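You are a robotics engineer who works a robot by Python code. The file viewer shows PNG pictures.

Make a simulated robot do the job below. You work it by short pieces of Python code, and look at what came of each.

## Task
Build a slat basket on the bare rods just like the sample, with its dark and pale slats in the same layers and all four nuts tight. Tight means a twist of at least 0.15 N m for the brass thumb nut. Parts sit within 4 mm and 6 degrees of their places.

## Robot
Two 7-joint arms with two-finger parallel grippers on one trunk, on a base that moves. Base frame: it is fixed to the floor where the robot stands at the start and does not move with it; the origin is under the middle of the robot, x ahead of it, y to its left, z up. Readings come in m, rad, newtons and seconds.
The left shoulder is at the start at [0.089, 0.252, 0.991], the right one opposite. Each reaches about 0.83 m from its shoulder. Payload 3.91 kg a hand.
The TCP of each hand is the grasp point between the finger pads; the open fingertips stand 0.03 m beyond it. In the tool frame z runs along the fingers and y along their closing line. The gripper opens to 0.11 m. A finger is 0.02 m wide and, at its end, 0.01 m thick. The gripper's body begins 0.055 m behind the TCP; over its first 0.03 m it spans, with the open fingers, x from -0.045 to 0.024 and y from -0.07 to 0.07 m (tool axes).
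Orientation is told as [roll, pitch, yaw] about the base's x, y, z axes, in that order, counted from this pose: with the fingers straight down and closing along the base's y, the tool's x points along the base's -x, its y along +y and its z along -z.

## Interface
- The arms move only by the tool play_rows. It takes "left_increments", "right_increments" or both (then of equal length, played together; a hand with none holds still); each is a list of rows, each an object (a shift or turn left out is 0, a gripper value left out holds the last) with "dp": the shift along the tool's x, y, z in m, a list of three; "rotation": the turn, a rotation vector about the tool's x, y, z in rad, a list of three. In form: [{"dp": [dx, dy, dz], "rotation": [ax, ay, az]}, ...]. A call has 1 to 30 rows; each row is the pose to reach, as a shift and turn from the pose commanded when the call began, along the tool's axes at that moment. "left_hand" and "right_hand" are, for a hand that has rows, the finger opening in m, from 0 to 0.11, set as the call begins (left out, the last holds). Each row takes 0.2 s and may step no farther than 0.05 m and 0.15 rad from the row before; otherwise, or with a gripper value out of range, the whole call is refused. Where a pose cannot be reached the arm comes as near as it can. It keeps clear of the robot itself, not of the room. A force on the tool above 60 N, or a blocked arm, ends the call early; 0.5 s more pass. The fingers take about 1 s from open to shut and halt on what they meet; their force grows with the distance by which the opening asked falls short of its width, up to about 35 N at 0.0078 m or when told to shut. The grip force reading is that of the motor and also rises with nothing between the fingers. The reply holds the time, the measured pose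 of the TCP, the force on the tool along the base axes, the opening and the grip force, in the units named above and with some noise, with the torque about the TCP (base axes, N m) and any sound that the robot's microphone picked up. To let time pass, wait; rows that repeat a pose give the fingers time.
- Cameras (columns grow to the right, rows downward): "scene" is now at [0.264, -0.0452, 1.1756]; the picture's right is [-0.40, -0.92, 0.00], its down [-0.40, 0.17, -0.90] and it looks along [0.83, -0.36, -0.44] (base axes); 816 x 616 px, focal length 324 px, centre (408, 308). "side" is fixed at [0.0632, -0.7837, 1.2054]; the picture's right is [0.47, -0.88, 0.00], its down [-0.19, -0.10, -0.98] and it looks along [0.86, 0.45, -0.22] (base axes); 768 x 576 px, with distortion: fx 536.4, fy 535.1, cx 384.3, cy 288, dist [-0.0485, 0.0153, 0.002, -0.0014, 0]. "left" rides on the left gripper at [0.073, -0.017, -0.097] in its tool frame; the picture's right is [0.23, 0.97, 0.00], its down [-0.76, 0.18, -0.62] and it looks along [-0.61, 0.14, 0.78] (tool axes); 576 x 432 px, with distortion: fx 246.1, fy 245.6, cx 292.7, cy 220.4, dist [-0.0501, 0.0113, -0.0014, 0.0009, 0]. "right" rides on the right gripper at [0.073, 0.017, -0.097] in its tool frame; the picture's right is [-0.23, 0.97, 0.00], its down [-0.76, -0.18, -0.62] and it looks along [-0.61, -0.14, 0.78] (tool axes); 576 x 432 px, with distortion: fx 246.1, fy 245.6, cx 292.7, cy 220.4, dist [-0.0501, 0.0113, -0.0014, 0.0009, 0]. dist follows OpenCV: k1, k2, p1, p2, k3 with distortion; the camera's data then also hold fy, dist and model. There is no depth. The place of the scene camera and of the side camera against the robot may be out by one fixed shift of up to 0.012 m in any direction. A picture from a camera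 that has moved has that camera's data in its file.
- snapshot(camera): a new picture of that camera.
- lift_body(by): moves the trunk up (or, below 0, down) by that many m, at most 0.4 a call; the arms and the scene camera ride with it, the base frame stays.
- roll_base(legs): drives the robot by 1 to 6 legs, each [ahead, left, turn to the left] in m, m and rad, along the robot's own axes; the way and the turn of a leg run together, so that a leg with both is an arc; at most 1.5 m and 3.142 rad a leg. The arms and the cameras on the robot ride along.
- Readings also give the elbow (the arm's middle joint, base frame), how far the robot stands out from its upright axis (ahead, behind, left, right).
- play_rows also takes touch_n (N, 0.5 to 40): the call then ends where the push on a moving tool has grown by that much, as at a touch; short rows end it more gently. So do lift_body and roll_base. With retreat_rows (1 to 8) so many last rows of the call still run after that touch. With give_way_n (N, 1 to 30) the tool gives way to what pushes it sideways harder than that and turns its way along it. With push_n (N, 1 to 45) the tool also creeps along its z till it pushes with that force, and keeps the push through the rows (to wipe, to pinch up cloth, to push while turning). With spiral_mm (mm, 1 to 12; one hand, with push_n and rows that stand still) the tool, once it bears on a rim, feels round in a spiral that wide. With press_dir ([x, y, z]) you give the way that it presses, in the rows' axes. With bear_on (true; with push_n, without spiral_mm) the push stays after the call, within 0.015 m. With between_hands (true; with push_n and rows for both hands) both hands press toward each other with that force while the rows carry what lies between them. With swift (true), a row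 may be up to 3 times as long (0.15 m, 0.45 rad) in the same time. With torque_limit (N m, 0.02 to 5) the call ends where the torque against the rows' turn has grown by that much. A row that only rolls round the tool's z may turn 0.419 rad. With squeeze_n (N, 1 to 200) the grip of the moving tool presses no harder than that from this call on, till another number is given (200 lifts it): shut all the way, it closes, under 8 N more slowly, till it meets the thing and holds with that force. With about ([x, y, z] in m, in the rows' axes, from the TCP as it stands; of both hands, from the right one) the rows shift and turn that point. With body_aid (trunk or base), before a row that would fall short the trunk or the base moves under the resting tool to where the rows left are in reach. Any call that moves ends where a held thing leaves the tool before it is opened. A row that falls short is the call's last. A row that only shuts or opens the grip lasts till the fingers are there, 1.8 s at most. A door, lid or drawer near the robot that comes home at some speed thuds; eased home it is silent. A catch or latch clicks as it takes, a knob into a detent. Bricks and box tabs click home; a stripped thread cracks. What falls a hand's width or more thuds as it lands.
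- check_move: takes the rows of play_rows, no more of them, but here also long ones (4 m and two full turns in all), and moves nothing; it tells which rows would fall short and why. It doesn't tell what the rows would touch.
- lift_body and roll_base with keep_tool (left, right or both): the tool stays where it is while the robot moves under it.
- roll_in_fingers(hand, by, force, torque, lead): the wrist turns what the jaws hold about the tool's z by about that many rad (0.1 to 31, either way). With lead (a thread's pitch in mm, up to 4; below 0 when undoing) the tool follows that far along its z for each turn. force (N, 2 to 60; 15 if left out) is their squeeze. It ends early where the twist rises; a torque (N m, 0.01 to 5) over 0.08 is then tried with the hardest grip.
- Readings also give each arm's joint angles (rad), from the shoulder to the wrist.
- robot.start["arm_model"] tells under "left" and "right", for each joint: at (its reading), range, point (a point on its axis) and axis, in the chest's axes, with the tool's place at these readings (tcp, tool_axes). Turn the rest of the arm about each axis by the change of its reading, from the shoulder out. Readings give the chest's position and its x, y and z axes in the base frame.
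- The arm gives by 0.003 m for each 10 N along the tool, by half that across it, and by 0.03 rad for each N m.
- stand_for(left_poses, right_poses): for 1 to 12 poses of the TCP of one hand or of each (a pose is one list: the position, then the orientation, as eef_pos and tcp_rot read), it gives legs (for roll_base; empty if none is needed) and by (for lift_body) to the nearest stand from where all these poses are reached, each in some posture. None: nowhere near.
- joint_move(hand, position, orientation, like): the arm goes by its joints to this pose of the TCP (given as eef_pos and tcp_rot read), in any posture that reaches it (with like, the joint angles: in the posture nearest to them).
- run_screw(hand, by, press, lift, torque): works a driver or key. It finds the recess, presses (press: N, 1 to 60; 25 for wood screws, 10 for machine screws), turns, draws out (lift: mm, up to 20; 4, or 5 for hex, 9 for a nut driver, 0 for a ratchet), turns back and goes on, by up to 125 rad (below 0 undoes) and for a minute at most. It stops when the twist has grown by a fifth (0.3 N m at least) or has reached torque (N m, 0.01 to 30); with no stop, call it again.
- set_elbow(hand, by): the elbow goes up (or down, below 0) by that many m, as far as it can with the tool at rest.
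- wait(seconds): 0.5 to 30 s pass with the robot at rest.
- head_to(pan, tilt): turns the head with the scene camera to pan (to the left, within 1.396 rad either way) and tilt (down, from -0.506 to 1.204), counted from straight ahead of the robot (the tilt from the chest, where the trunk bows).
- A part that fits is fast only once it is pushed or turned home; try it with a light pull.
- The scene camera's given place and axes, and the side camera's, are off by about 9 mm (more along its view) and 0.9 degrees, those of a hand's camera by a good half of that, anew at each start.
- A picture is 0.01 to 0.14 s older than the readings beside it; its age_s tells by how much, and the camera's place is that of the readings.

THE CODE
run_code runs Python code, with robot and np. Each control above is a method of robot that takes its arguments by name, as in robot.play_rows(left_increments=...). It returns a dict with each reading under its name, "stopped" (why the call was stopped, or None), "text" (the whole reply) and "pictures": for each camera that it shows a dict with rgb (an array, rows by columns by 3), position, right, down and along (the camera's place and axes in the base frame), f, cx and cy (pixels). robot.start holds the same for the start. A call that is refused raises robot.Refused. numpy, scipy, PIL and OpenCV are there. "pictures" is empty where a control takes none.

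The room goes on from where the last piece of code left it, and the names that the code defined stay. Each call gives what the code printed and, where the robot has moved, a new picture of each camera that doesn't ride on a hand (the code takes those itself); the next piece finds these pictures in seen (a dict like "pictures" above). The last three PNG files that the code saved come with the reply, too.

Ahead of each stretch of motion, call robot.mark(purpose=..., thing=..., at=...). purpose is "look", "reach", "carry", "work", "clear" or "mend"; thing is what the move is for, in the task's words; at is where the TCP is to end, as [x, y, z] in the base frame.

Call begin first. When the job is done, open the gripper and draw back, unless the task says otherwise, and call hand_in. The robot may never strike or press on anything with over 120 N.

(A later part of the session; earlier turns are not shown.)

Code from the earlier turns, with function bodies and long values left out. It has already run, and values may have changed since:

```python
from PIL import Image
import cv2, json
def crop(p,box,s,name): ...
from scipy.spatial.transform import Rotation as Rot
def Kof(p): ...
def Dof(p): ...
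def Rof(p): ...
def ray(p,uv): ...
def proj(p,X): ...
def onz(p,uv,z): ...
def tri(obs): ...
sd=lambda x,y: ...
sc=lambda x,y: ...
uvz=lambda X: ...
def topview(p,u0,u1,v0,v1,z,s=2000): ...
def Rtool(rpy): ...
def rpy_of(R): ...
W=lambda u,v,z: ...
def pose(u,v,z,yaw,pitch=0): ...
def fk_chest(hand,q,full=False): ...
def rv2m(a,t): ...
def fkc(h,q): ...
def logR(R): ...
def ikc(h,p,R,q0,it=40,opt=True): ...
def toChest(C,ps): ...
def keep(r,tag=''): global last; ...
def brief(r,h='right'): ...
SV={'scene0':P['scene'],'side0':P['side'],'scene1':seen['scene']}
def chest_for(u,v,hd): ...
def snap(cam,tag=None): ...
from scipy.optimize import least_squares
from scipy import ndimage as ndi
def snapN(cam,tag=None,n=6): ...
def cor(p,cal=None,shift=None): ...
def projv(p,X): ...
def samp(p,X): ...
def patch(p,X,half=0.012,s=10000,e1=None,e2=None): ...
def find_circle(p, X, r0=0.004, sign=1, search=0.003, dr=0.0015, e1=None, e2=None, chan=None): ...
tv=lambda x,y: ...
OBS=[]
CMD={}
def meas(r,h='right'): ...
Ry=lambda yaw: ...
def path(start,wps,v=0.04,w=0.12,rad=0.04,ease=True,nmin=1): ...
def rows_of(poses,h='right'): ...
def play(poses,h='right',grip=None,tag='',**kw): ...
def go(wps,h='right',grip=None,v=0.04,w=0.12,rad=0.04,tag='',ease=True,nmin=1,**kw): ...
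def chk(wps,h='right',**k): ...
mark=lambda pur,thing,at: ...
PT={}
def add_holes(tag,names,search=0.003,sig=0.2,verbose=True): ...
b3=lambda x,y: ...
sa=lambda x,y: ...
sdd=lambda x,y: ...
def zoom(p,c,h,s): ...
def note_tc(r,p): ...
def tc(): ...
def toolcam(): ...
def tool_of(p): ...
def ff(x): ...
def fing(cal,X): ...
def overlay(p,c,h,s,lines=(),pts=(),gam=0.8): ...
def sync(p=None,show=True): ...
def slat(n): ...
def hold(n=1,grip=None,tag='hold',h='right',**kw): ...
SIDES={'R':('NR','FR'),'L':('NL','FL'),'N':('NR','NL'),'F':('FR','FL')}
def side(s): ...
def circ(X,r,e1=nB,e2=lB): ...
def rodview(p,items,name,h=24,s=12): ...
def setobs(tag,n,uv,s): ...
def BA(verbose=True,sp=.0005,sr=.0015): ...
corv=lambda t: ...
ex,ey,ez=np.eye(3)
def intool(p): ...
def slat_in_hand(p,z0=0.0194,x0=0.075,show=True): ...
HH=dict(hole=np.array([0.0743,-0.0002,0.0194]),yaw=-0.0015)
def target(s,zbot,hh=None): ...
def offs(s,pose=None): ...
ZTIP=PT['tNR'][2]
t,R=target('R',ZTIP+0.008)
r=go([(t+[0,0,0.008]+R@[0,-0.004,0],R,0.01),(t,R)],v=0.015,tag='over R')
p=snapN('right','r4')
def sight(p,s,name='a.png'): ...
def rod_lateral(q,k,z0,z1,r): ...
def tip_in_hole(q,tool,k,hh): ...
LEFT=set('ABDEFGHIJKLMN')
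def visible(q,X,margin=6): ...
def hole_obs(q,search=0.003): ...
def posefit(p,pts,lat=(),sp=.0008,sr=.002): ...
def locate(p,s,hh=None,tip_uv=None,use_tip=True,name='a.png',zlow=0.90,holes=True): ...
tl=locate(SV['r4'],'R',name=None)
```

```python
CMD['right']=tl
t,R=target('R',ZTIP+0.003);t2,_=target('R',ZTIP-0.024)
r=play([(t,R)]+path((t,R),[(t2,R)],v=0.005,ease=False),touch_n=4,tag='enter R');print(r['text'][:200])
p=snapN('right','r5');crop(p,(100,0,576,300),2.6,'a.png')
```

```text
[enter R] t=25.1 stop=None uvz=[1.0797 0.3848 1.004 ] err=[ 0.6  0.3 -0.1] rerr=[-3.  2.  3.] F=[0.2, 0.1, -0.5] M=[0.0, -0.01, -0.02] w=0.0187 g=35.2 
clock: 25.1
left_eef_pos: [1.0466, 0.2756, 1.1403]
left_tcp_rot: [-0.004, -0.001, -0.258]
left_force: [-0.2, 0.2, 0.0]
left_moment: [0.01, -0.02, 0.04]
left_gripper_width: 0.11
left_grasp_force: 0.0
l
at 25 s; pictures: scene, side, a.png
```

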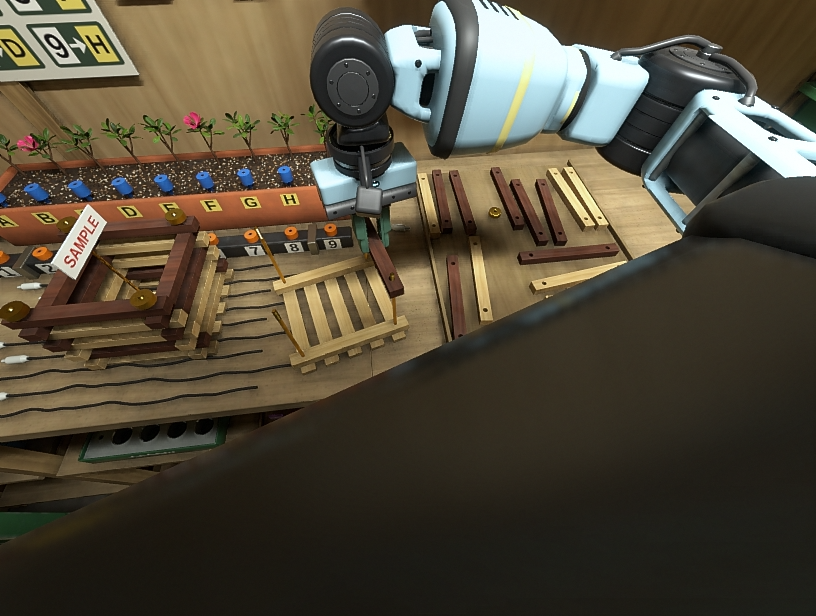

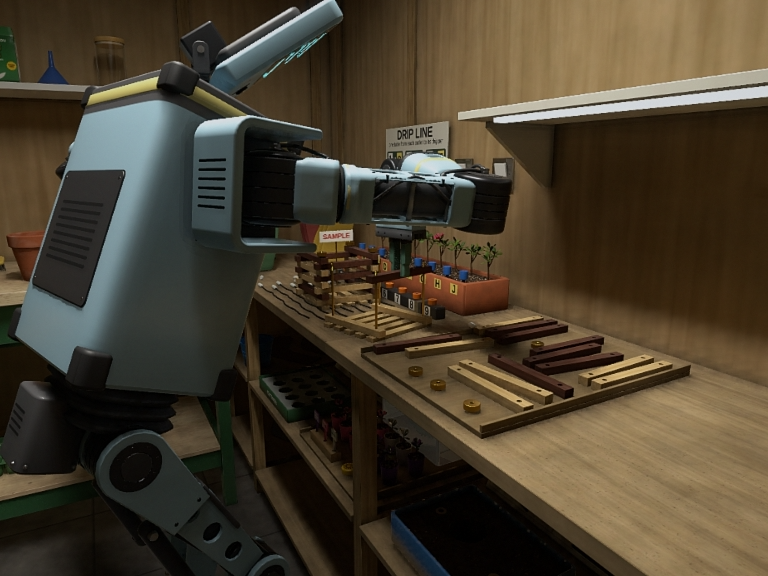

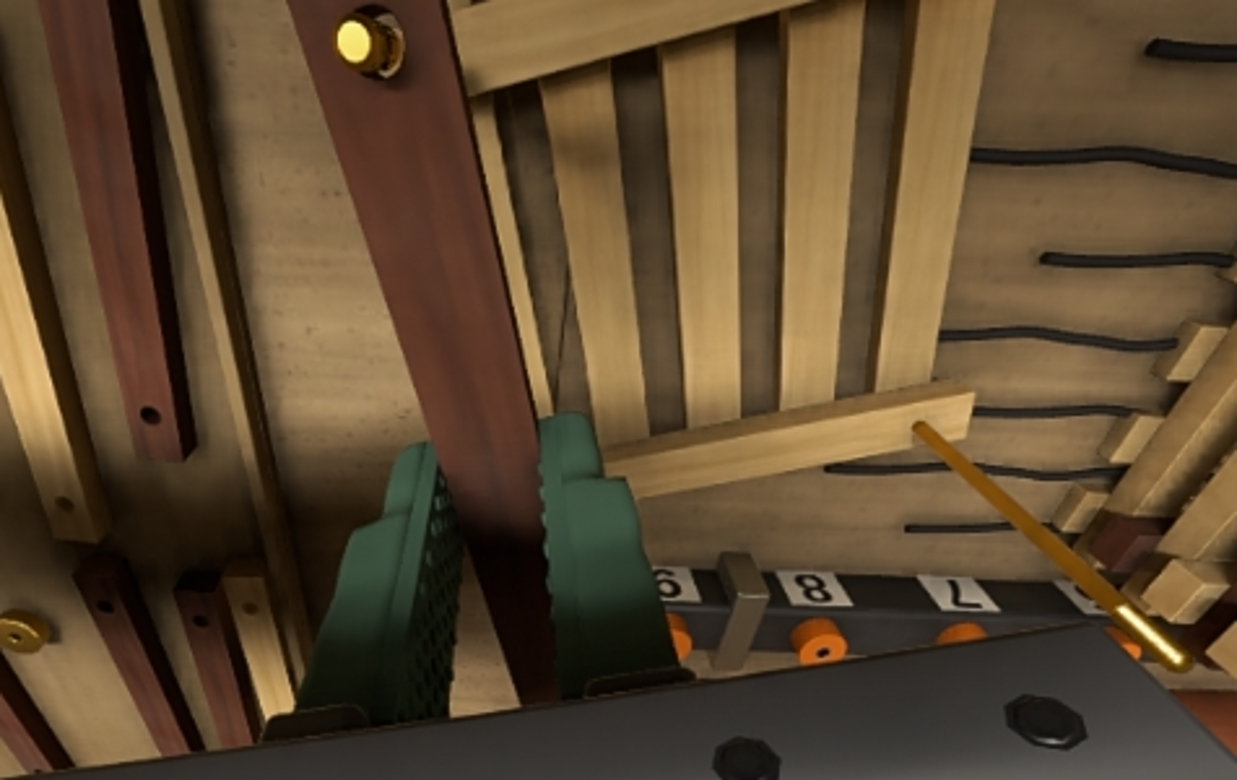

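```python
ZB=PT['bNR'][2]
t,R=target('R',ZB+0.02)
r=go([(t,R)],v=0.02,tag='slide')
t,R=target('R',ZB-0.003)
r=go([(t,R)],v=0.004,ease=False,touch_n=3,tag='seat');print(r['stopped'],r['right_eef_pos'][2]-HH['hole'][2]-.015,ZB)
p=snapN('right','r6');print(tool_of(p)[0][2]-HH['hole'][2]-.015);crop(p,(0,0,576,300),2.2,'a.png')
```

```text
[slide] t=26.7 stop=None uvz=[1.0795 0.3847 0.9211] err=[0.5 0.2 0.9] rerr=[-3.  2.  3.] F=[-0.2, -0.3, 0.1] M=[-0.03, 0.03, 0.0] w=0.0187 g=34.4 
[seat] t=28.6 stop=stopped in row 6 (right hand): the force on the tool changed by as much as was asked; the commanded pose now lies on the row's line, as far along as the tool got uvz=[1.0799 0.3841 0.9   ] err=[ 0.9 -0.4  2.8] rerr=[-3.  0.  3.] F=[0.8, 1.0, 0.6] M=[-0.03, -0.07, 0.03] w=0.0187 g=35.3 
stopped in row 6 (right hand): the force on the tool changed by as much as was asked; the commanded pose now lies on the row's line, as far along as the tool got 0.8656 0.8657657055876011
0.8667022352667824
at 29 s; pictures: scene, side, a.png
```

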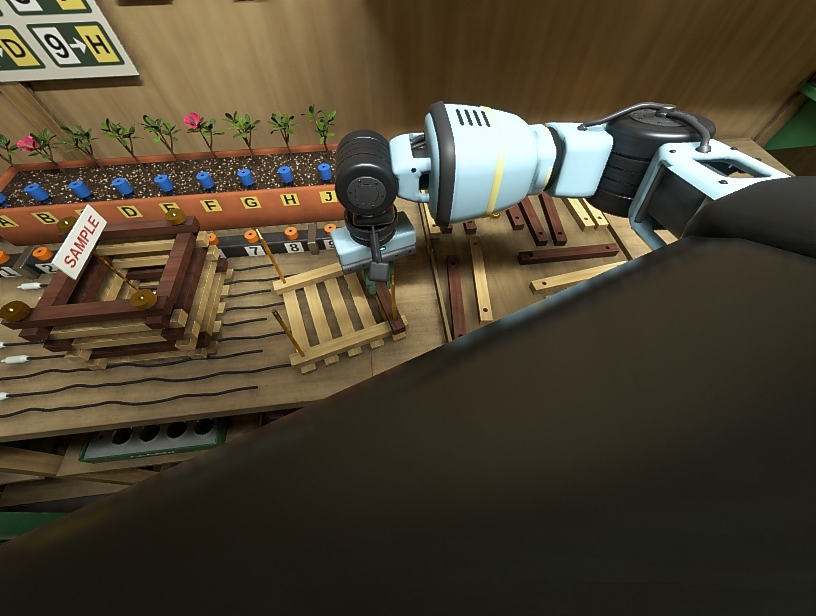

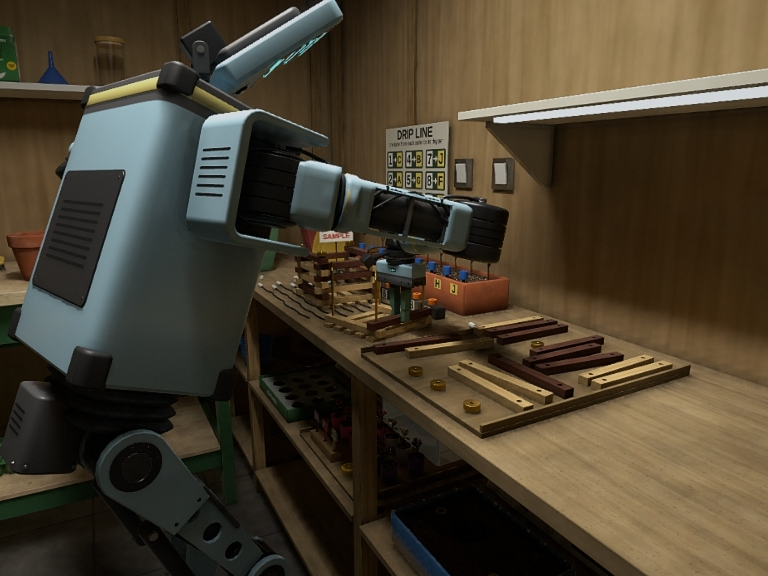

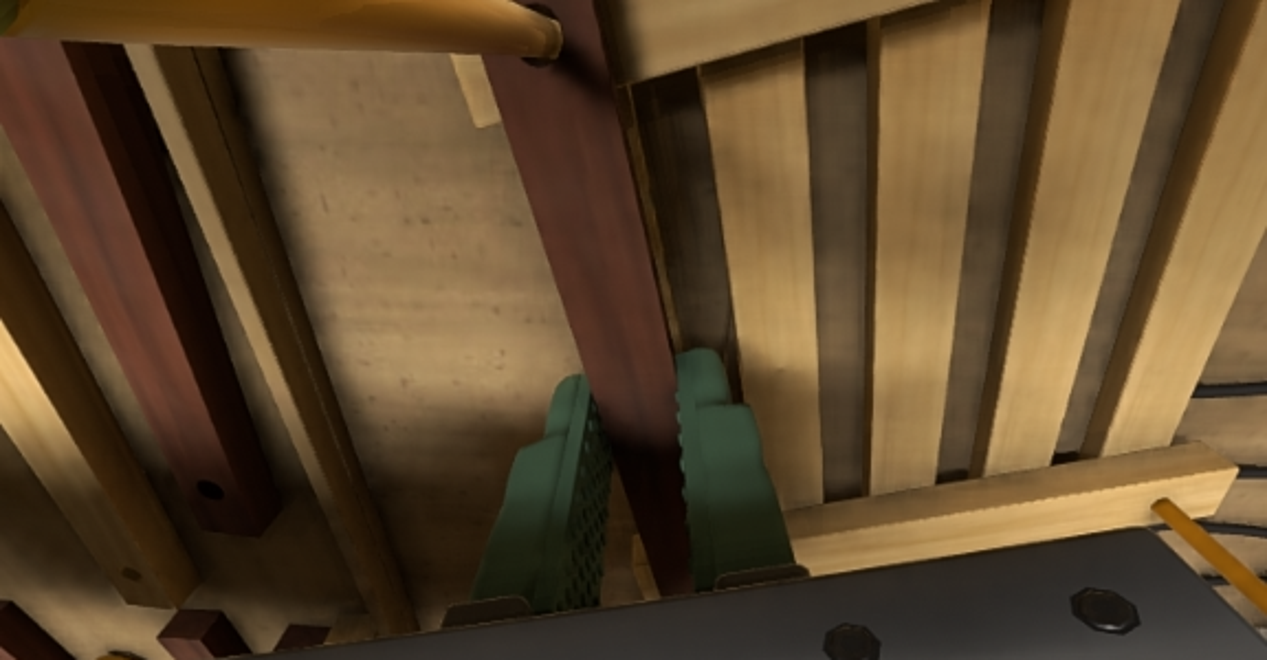

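```python
t,R=target('R',ZB+0.0003);CMD['right']=(t,R)
ZT=0.8646
def grasp_pose(n,off=0.002,depth=0.0108,dy=0):
    # off: grip point shifted from the middle toward hole 1; the camera is over hole 0
    c,yw=slat(n);R=Ry(yw);t=c+R@np.array([-off,dy,0]);t[2]=ZT-depth+0.03;return t,R
up=lambda t,z:np.r_[t[:2],z]
def release_and_go(n,tg,Rg,grip=0.036,zclear=0.975,zend=None,via=(),tag='',thing=''):
    t0,R0_=CMD['right']
    mark('clear','slat on the rods',up(t0,max(zclear,t0[2]+.04)))
    hold(1,grip=grip,tag='open')
    wp=[(up(t0,max(zclear,t0[2]+.05)),R0_,0.035)]+list(via)+[(up(tg,0.96),Rg,0.05),(tg if zend is None else up(tg,zend),Rg)]
    mark('reach',thing,tg)
    return go(wp,tag='to '+n)
tg,Rg=grasp_pose('I',off=-0.002);print(uvz(tg))
t0,R0_=CMD['right'];chk([(up(t0,.975),R0_,0.035),(up(tg,0.96),Rg,0.05),(tg,Rg)])
r=release_and_go('I',tg,Rg,zend=0.912,thing='dark slat');print(r['right_joint angles'],r['right_elbow'],r['trunk travel left (down, up)'])
p=snapN('right','r7');q=cor(p);ho=hole_obs(q);print([n for n,_ in ho])
crop(p,(0,0,576,300),2.6,'a.png')
```

```text
[1.2967 0.1904 0.8838]
every row is in reach
[open] t=29.2 stop=None uvz=[1.0795 0.3839 0.9   ] err=[ 0.4 -0.6 -0.5] rerr=[-3.  0.  3.] F=[-0.7, -0.3, 0.8] M=[0.02, -0.02, -0.02] w=0.0359 g=0.0 
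[to I] t=32.1 stop=None uvz=[1.2968 0.1909 0.9122] err=[0.1 0.5 0.2] rerr=[-3.  4. -2.] F=[0.1, 0.9, -0.2] M=[0.0, 0.03, 0.05] w=0.0359 g=0.2 
[1.74, 0.71, -1.388, 1.035, 1.407, -1.524, 0.644] [0.8855, -0.5362, 1.1234] [-0.437, 0.077]
['G1', 'H0', 'I0', 'I1', 'J0', 'K1', 'L1', 'M1', 'N1']
at 32 s; pictures: scene, side, a.png
```

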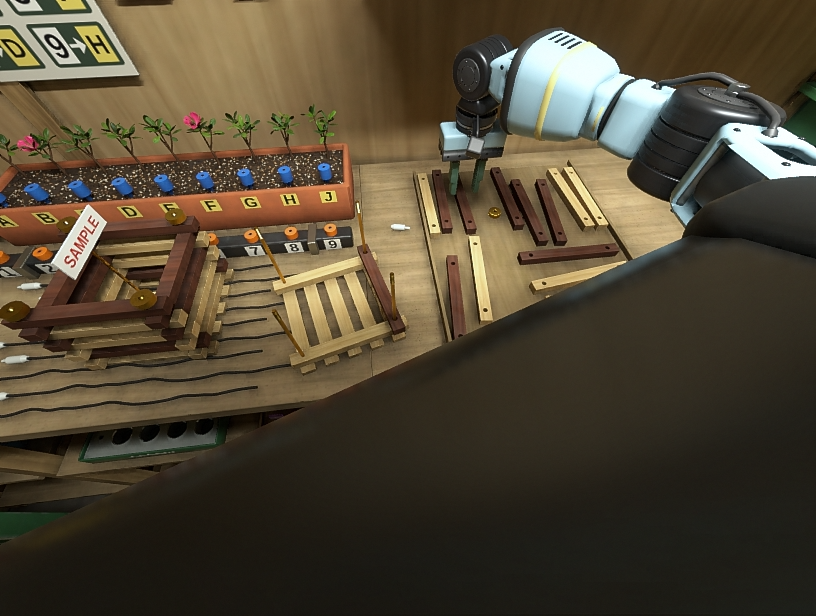

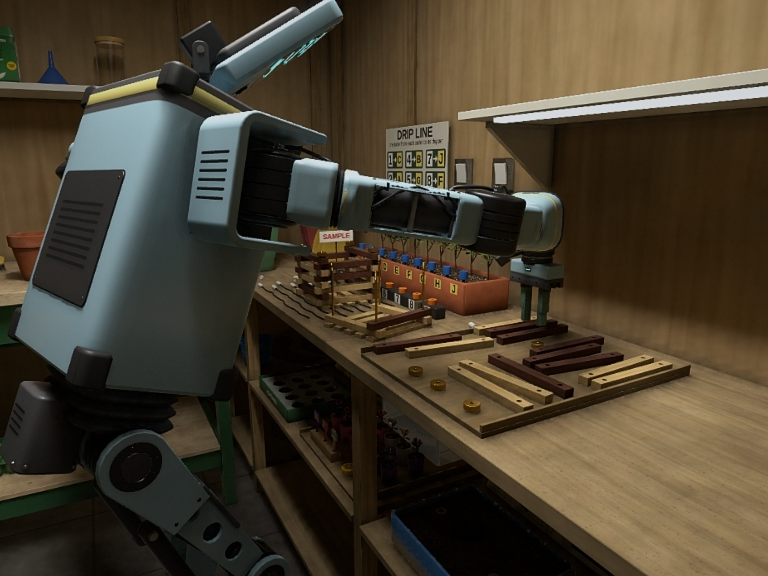

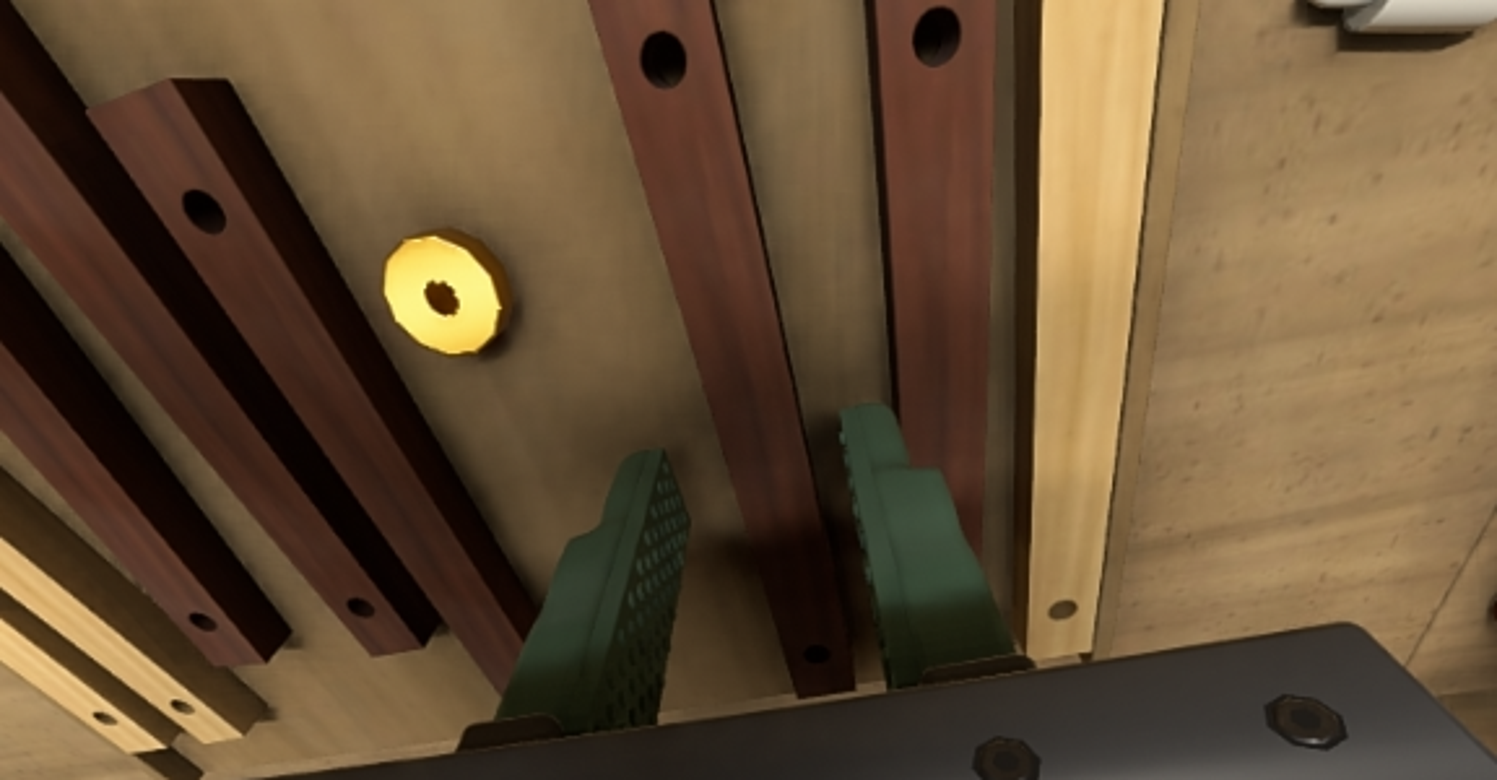

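```python
for n,uv in ho:setobs('r7',n,uv,.2)
for n,uv in hole_obs(cor(SV['r4'])):setobs('r4',n,uv,.2)
BA(sp=.0007,sr=.0012)
ZT=np.mean([PT[n+'0'][2] for n in 'ABDEF']);ZTIP=PT['tNR'][2];ZB=PT['bNR'][2]
def fixpose(p,verbose=True):
    ho=hole_obs(cor(p));q2,tl,sol=posefit(p,[(PT[n],uv,.2) for n,uv in ho])
    if verbose:print('  holes',[n for n,_ in ho],'rms',np.sqrt((sol.fun[6:]**2).mean()).round(2),'fix',(sol.x*1e3).round(1),'| actual-cmd',(uvz(tl[0]-CMD['right'][0])*1e3).round(1),(uvz(Rot.from_matrix(tl[1]@CMD['right'][1].T).as_rotvec())*1e3).round(1))
    return q2,tl
q2,tl=fixpose(SV['r7'])
Image.fromarray(topview(q2,1.22,1.41,0.10,0.30,ZT,6000)).save('a.png')
```

```text
right [1.7 3.3 8.8 0.7 8.5 3.7] +- [0.2 0.2 0.7 0.9 1.1 1.2]
scene [-1.4 12.1 -8.5  5.1 -2.2 -0.5] +- [1.2 1.  1.2 1.6 1.8 1.8]
side [-0.4 -0.6  2.2  4.1  0.6 -1.9] +- [2.3 1.9 1.4 1.9 2.3 1.7]
z top 0.8640564567327524
r0 0.06 [ 0.1 -0.1 -0.4  0.2 -0.2 -0.6]
r1 0.04 [ 0.   0.7 -0.3  0.6 -0.3 -0.1]
r2 0.04 [-0.6 -0.1  1.   0.4  0.6 -0.2]
r3 0.13 [-0.   0.3  0.5 -0.8  0.2  0.6]
r4 0.05 [-0.1 -0.9 -0.  -0.5  0.4 -1. ]
r7 0.04 [ 0.6 -0.  -0.7  0.  -0.3  1. ]
scene3 0.15 [-0.   0.  -0.   0.1 -0.  -0. ]
side0 0.45 [-0. -0.  0.  0.  0. -0.]
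bNR [1.0078 0.3657 0.8656]
tNR [1.0078 0.3657 0.9935]
tFR [1.153  0.4035 0.9935]
tFL [1.1151 0.5487 0.9935]
tNL [0.97   0.5108 0.9935]
  holes ['G1', 'H0', 'I0', 'I1', 'J0', 'K1', 'L1', 'M1', 'N1'] rms 0.17 fix [ 0.2  0.7  0.5 -0.3  0.3  1. ] | actual-cmd [0.2 0.1 0. ] [-4.8  3.1 -0.7]
at 32 s; pictures: a.png
```

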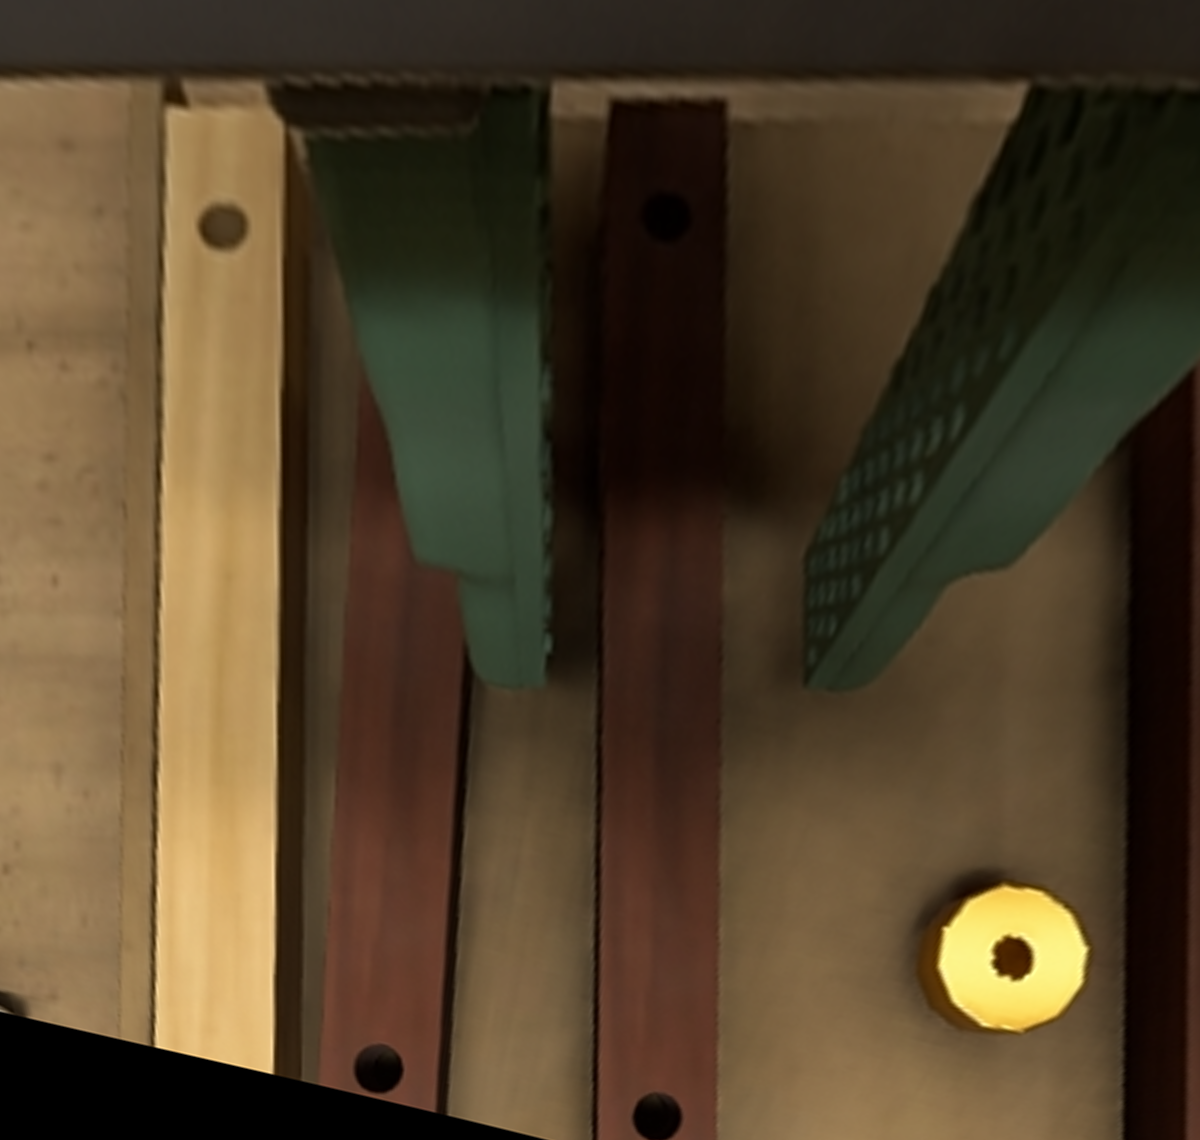

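```python
def hole_in_hand(p,z0,x0=0.073,show=True):
    X,rad,out=slat_in_hand(p,z0,x0,show)
    return X,rad,out
def pick(n,tg,Rg,direct=True):
    global HH
    if np.linalg.norm(CMD['right'][0]-tg)>1e-4: r=go([(tg,Rg)],v=0.015,tag='down')
    r=hold(1,grip=0.0,tag='close')
    p=snapN('right','h'+n);z0=CMD['right'][0][2]-ZT+0.0004
    c,yw=slat(n);x0=(CMD['right'][1].T@(PT[n+'0']-CMD['right'][0]))[0]
    X,rad,out=slat_in_hand(p,z0,x0)
    wd=(out[1][0][0]+out[1][0][1]*.05)-(out[0][0][0]+out[0][0][1]*.05)
    HH=dict(hole=np.array([X[0],X[1],z0]),yaw=-0.0015);print('  width',round(wd*1e3,2),'expected x',round(x0*1e3,1))
    return r,p
CMD['right']=(tl[0],CMD['right'][1])
tg,Rg=grasp_pose('I',off=-0.002)
r,p=pick('I',tg,Rg)
def carry(s,thing,via,layer,lift=0.06):
    t0,R0_=CMD['right'];t,R=target(s,ZTIP+0.008);tf,_=target(s,ZB+0.015*(layer-1))
    wp=[(t0+[0,0,lift],R0_,0.04)]+list(via)+[(t+[0,0,0.016],R,0.014),(t,R)]
    mark('carry',thing,tf)
    return go(wp,tag='carry')
assert 0.017<r['right_gripper_width']<0.021
r=carry('L','dark slat, layer 1, onto the left rods',[(W(1.14,0.27,1.055),Ry(.12),0.08)],1);print(r['right_joint angles'])
p=snapN('right','r8');note_tc_=None;tl=locate(p,'L')
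```

```text
[down] t=33.4 stop=None uvz=[1.2966 0.1894 0.885 ] err=[-0.3 -0.4  1.7] rerr=[-2.  6. -1.] F=[0.1, -0.4, -0.1] M=[-0.02, -0.03, 0.02] w=0.0359 g=0.1 
[close] t=33.9 stop=None uvz=[1.2965 0.1893 0.8848] err=[-0.3 -0.5  1.5] rerr=[-2.  6. -1.] F=[0.4, 0.5, 0.0] M=[0.03, -0.03, -0.03] w=0.0189 g=35.0 
 hole mm [73.35 -0.09 19.6 ] r 4.07 0.02 edges y0 mm/slope mrad [(array([-10.11,   1.58]), np.float64(0.04)), (array([9.81, 0.34]), np.float64(0.03))]
  width 19.86 expected x 73.0
[carry] t=37.6 stop=None uvz=[1.0424 0.5291 1.0369] err=[ 1.4 -0.2  0.8] rerr=[1. 3. 2.] F=[-0.3, 0.7, -0.5] M=[-0.02, 0.0, 0.03] w=0.0189 g=34.9 
[1.948, 0.14, -1.403, 1.485, 1.545, -1.735, 1.41]
  tip seen off by mm [-0.3 -0.5 -0. ] score 266 28
  rod NR 0.948 lateral mm -0.18 score 0.057
  rod NR 0.9 lateral mm 0.63 score 0.082
  rod FR 0.948 lateral mm 0.23 score 0.17
  rod FR 0.9 lateral mm -1.37 score 0.057
  5 holes; res tip [0.1 0.1] lat [-4.2  1.5  0.9 -9.8] rms 2.34
  fix mm/mrad [-0.2  0.6  0.1 -1.2 -0.4 -0.9] | actual-cmd [ 1.3 -0.4 -0.2] [-0.6  2.9  1.7] | hole-rod [array([-1. , -0.8,  8. ]), array([-1. , -0.5,  7.5])]
at 38 s; pictures: scene, side, a.png
```

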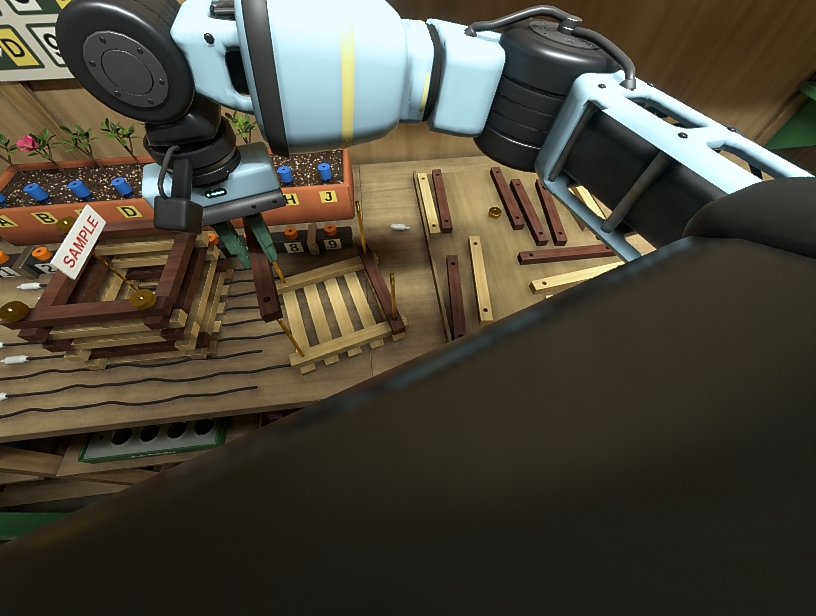

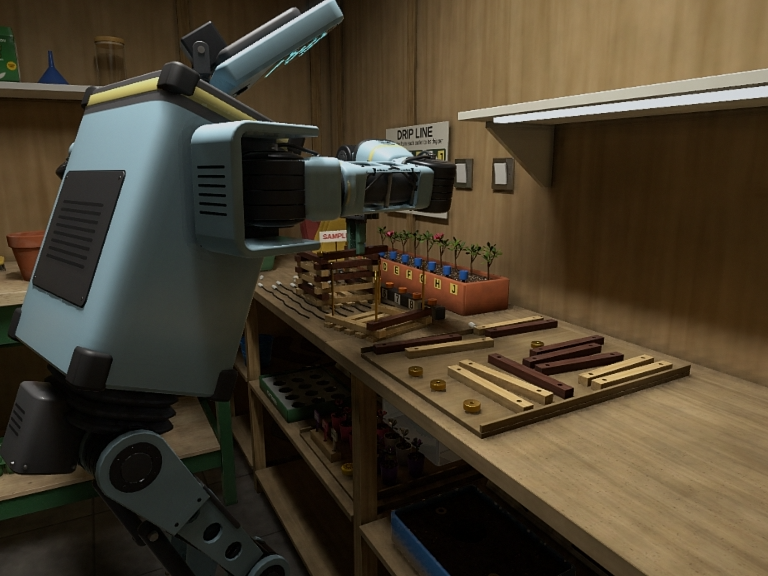

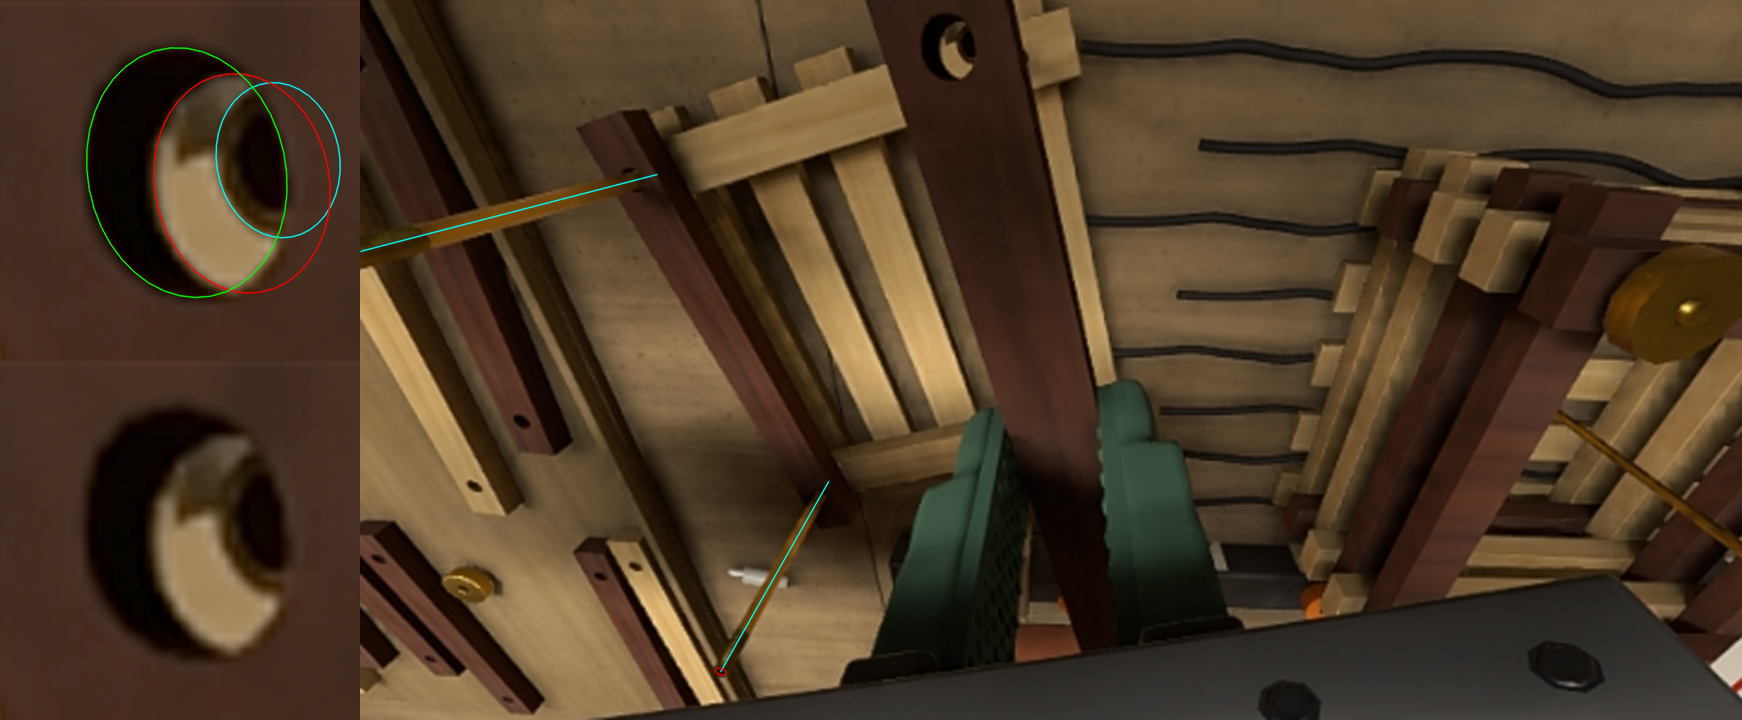

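```python
LEFT.discard('I')
def insert(s,layer,tl,dxy=(0,0)):
    CMD['right']=tl;zs=ZB+0.015*(layer-1)
    T=lambda z:(target(s,z)[0]+target(s,z)[1]@np.array([dxy[0],dxy[1],0]),target(s,z)[1])
    t,R=T(ZTIP+0.003);ze=max(ZTIP-0.018,zs+.0003);t2,_=T(ze)
    r=play([(t,R)]+path((t,R),[(t2,R)],v=0.005,ease=False),touch_n=4,tag='enter '+s)
    if r['stopped']:
        print('STOPPED, slat bottom over tip by',r['right_eef_pos'][2]-HH['hole'][2]-.015-ZTIP);return False
    t,R=T(zs-0.0003)
    r=go([(t,R)],v=0.025,tag='slide')
    print('  slat bottom - seat mm',round((r['right_eef_pos'][2]-HH['hole'][2]-.015-zs)*1e3,1))
    return r['stopped'] is None
ok=insert('L',1,tl)
p=snapN('right');crop(p,(0,0,576,300),2,'a.png')
```

```text
[enter L] t=39.1 stop=None uvz=[1.0394 0.5289 1.0106] err=[-1.6 -0.4  0.5] rerr=[1. 3. 2.] F=[-0.5, 0.8, 0.2] M=[-0.02, -0.01, -0.01] w=0.0189 g=35.3 
[slide] t=40.9 stop=None uvz=[1.039  0.5301 0.9006] err=[-2.   0.8  0.7] rerr=[1. 3. 2.] F=[0.3, 0.1, 2.3] M=[-0.08, -0.08, 0.03] w=0.0189 g=34.9 
  slat bottom - seat mm 0.4
at 41 s; pictures: scene, side, a.png
```

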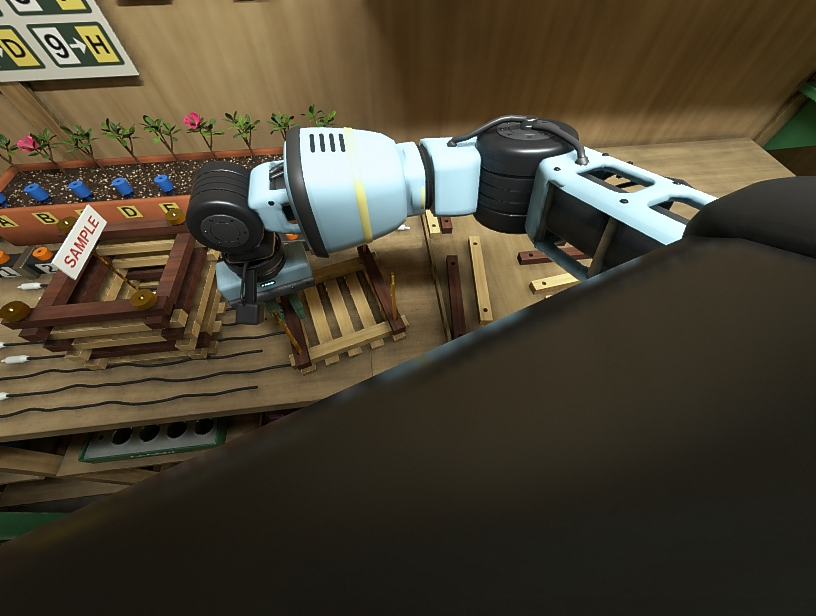

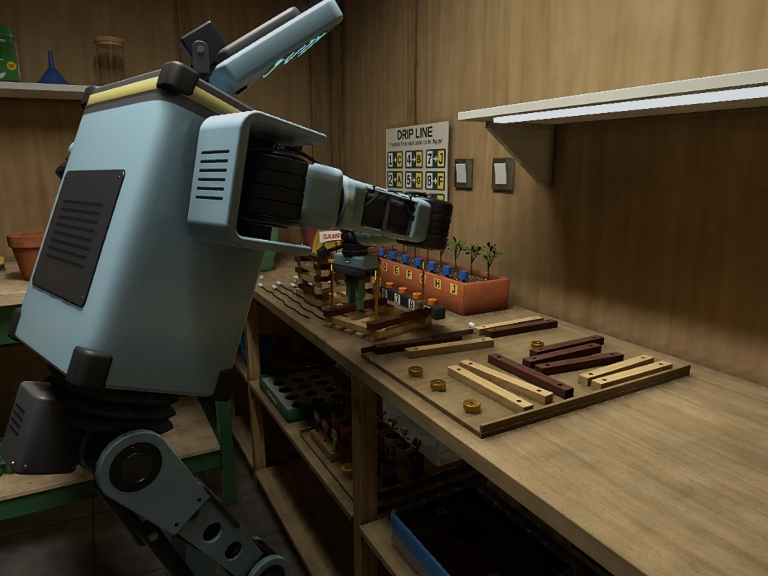

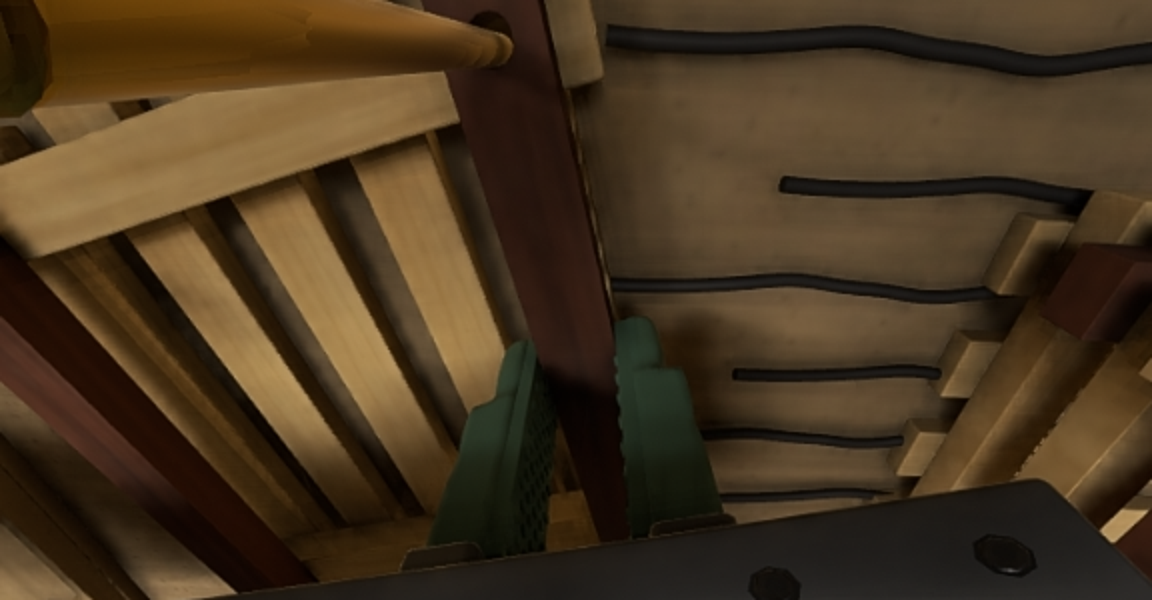

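```python
def blend(pose,k):
    c=CMD['right'];CMD['right']=(c[0]+k*(pose[0]-c[0]),Rot.from_rotvec(k*Rot.from_matrix(pose[1]@c[1].T).as_rotvec()).as_matrix()@c[1])
CMD['right']=(CMD['right'][0]+W(-0.0013,0.0004,0.0002),Rot.from_rotvec(W(0.0006,0.0029,0.0017)*[1,1,1]).as_matrix()@CMD['right'][1])
def release_and_go(n,tg,Rg,grip=0.036,zclear=0.985,zend=None,via=(),thing='',zup=0.95):
    t0,R0_=CMD['right'];zc=max(zclear,t0[2]+.04)
    mark('clear','slat on the rods',up(t0,zc))
    hold(1,grip=grip,tag='open')
    wp=[(up(t0,zc),R0_,0.03)]+list(via)+[(up(tg,zup),Rg,0.045),(tg if zend is None else up(tg,zend),Rg)]
    mark('reach',thing,tg)
    return go(wp,tag='to '+n)
tg,Rg=grasp_pose('D',off=-0.002);print(uvz(tg),slat('D')[1])
cR=side('R')[0]
via=[(up(cR,0.995),Ry(0.6),0.05)]
t0,R0_=CMD['right'];chk([(up(t0,.985),R0_,0.03)]+via+[(up(tg,0.95),Rg,0.045),(tg,Rg)])
r=release_and_go('D',tg,Rg,via=via,thing='pale slat');print(r['right_joint angles'],r['right_elbow'])
p=snapN('right','r9');q2,tl=fixpose(p);crop(p,(0,0,576,300),2,'a.png')
```

```text
[1.0199 0.0071 0.8833] 1.572092546650393
every row is in reach
[open] t=41.5 stop=None uvz=[1.0393 0.5302 0.8996] err=[-0.4  0.4 -0.5] rerr=[-3.  1.  1.] F=[-0.4, 0.4, -1.2] M=[0.01, 0.0, 0.04] w=0.0359 g=0.0 
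[to D] t=45.8 stop=None uvz=[1.0215 0.0062 0.8846] err=[ 1.6 -0.9  1.3] rerr=[-5.  2. -1.] F=[-0.4, 0.4, -0.4] M=[-0.03, -0.04, -0.02] w=0.0359 g=0.0 
[1.578, 1.721, -1.578, 2.208, 1.372, -1.229, -0.726] [0.5733, -0.5983, 1.1827]
  holes ['D0', 'E0', 'F0'] rms 0.4 fix [-0.9 -3.3 -0.9  0.3  0.3  0.6] | actual-cmd [ 0.8 -1.8  1. ] [-5.5  0.5 -2.1]
at 46 s; pictures: scene, side, a.png
```

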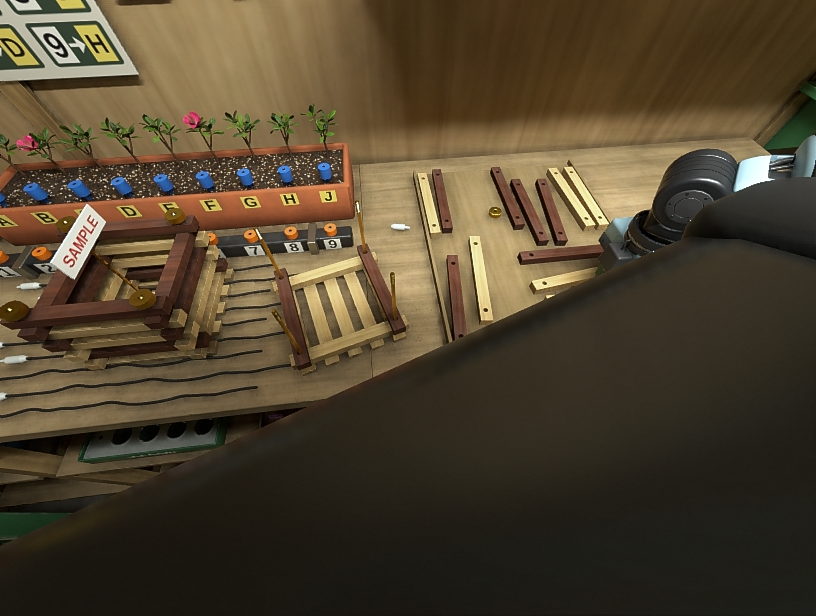

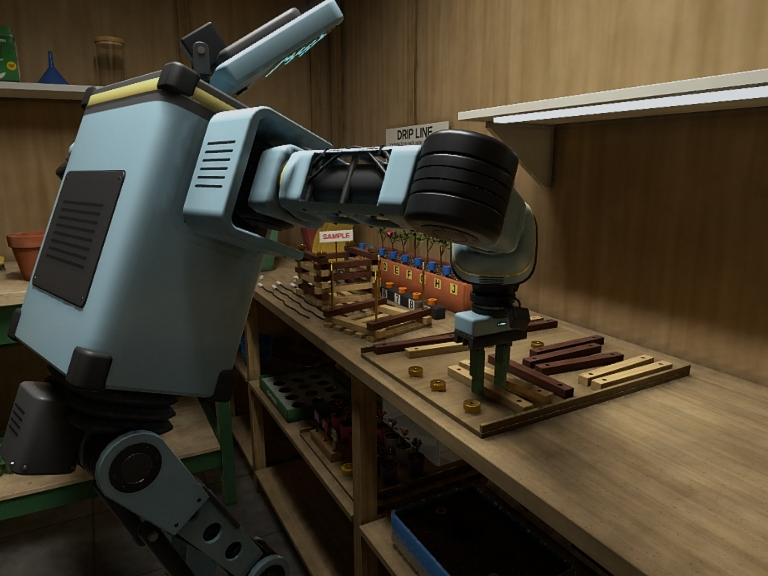

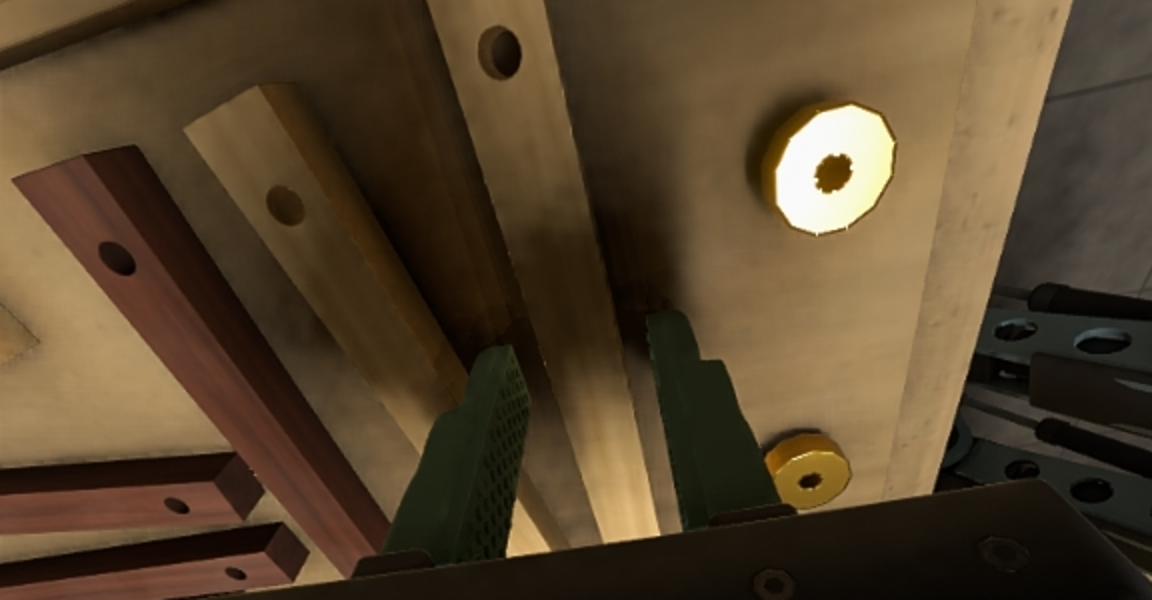

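```python
for n,uv in hole_obs(q2):setobs('r9',n,uv,.2)
print([o[1] for o in OBS if o[0]=='r9'])
r,p=pick('D',*CMD['right']);LEFT.discard('D')
assert 0.017<r['right_gripper_width']<0.021
t0,R0_=CMD['right'];t,R=target('F',ZTIP+0.008)
via=[(W(1.09,0.17,1.06),Ry(1.7),0.08)]
chk([(t0+[0,0,.06],R0_,0.04)]+via+[(t+[0,0,0.024],R,0.014),(t,R)])
```

```text
['D0', 'E0', 'F0', 'L0']
[close] t=46.3 stop=None uvz=[1.0216 0.0064 0.8847] err=[ 1.7 -0.7  1.4] rerr=[-5.  2. -1.] F=[0.1, -0.2, 0.4] M=[-0.01, -0.01, 0.0] w=0.0187 g=35.0 
 hole mm [71.36  0.05 19.6 ] r 4.03 0.02 edges y0 mm/slope mrad [(array([-9.9 , -0.38]), np.float64(0.08)), (array([ 9.91, -0.75]), np.float64(0.07))]
  width 19.79 expected x 73.0
every row is in reach
at 46 s; pictures: scene, side
```

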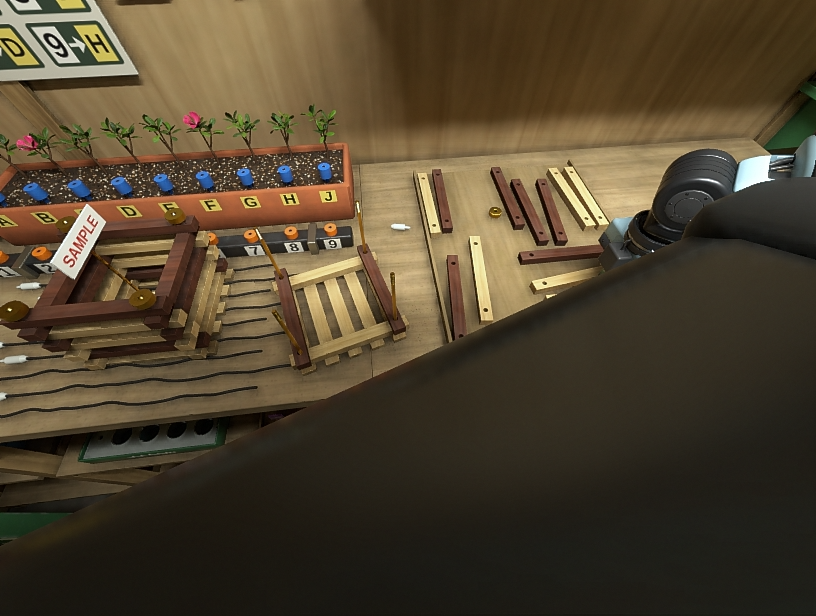

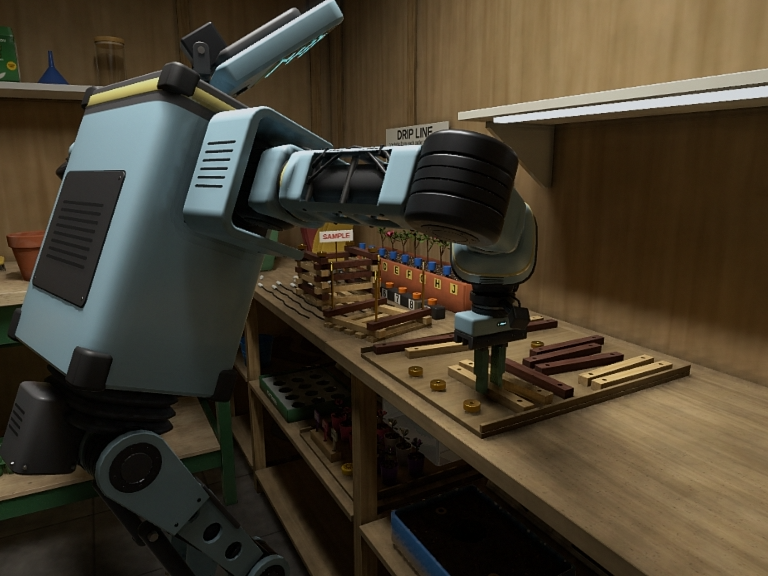

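```python
HH['hole'][2]=0.0204
def carry(s,thing,via,layer,lift=0.06):
    t0,R0_=CMD['right'];t,R=target(s,ZTIP+0.007);tf,_=target(s,ZB+0.015*(layer-1))
    wp=[(t0+[0,0,lift],R0_,0.04)]+list(via)+[(t+[0,0,0.022],R,0.018),(t+[0,0,.003],R)]
    mark('carry',thing,tf)
    return play(path(CMD['right'],wp)+[(t,R)],tag='carry')
r=carry('F','pale slat, layer 2, onto the far rods',via,2);print(r['right_joint angles'],r['right_elbow'])
p=snapN('right','r10');tl=locate(p,'F',zlow=0.91)
```

```text
[carry] t=50.4 stop=None uvz=[1.1351 0.4724 1.0371] err=[-0.  -0.2  1.2] rerr=[-2. -2. -0.] F=[1.1, 0.5, -1.6] M=[-0.01, 0.0, 0.0] w=0.0187 g=34.9 
[1.944, 0.276, -1.403, 1.347, 1.517, -1.728, -0.436] [0.9791, -0.425, 1.1792]
  tip seen off by mm [-2.7  0.6 -0. ] score 162 33
  rod NL 0.948 lateral mm -0.19 score 0.098
  rod NL 0.91 lateral mm 0.25 score 0.086
  0 holes; res tip [ 0.1 -0.6] lat [-0.7  1.9] rms 1.6
  fix mm/mrad [ 0.1 -2.9 -0.   0.3 -1.3 -5.6] | actual-cmd [ 0.1 -0.1  1.5] [ 0.6 -1.9 -5.9] | hole-rod [array([0.2, 0.3, 8.5]), array([ 0.2, -0.6,  8.5])]
at 50 s; pictures: scene, side, a.png
```

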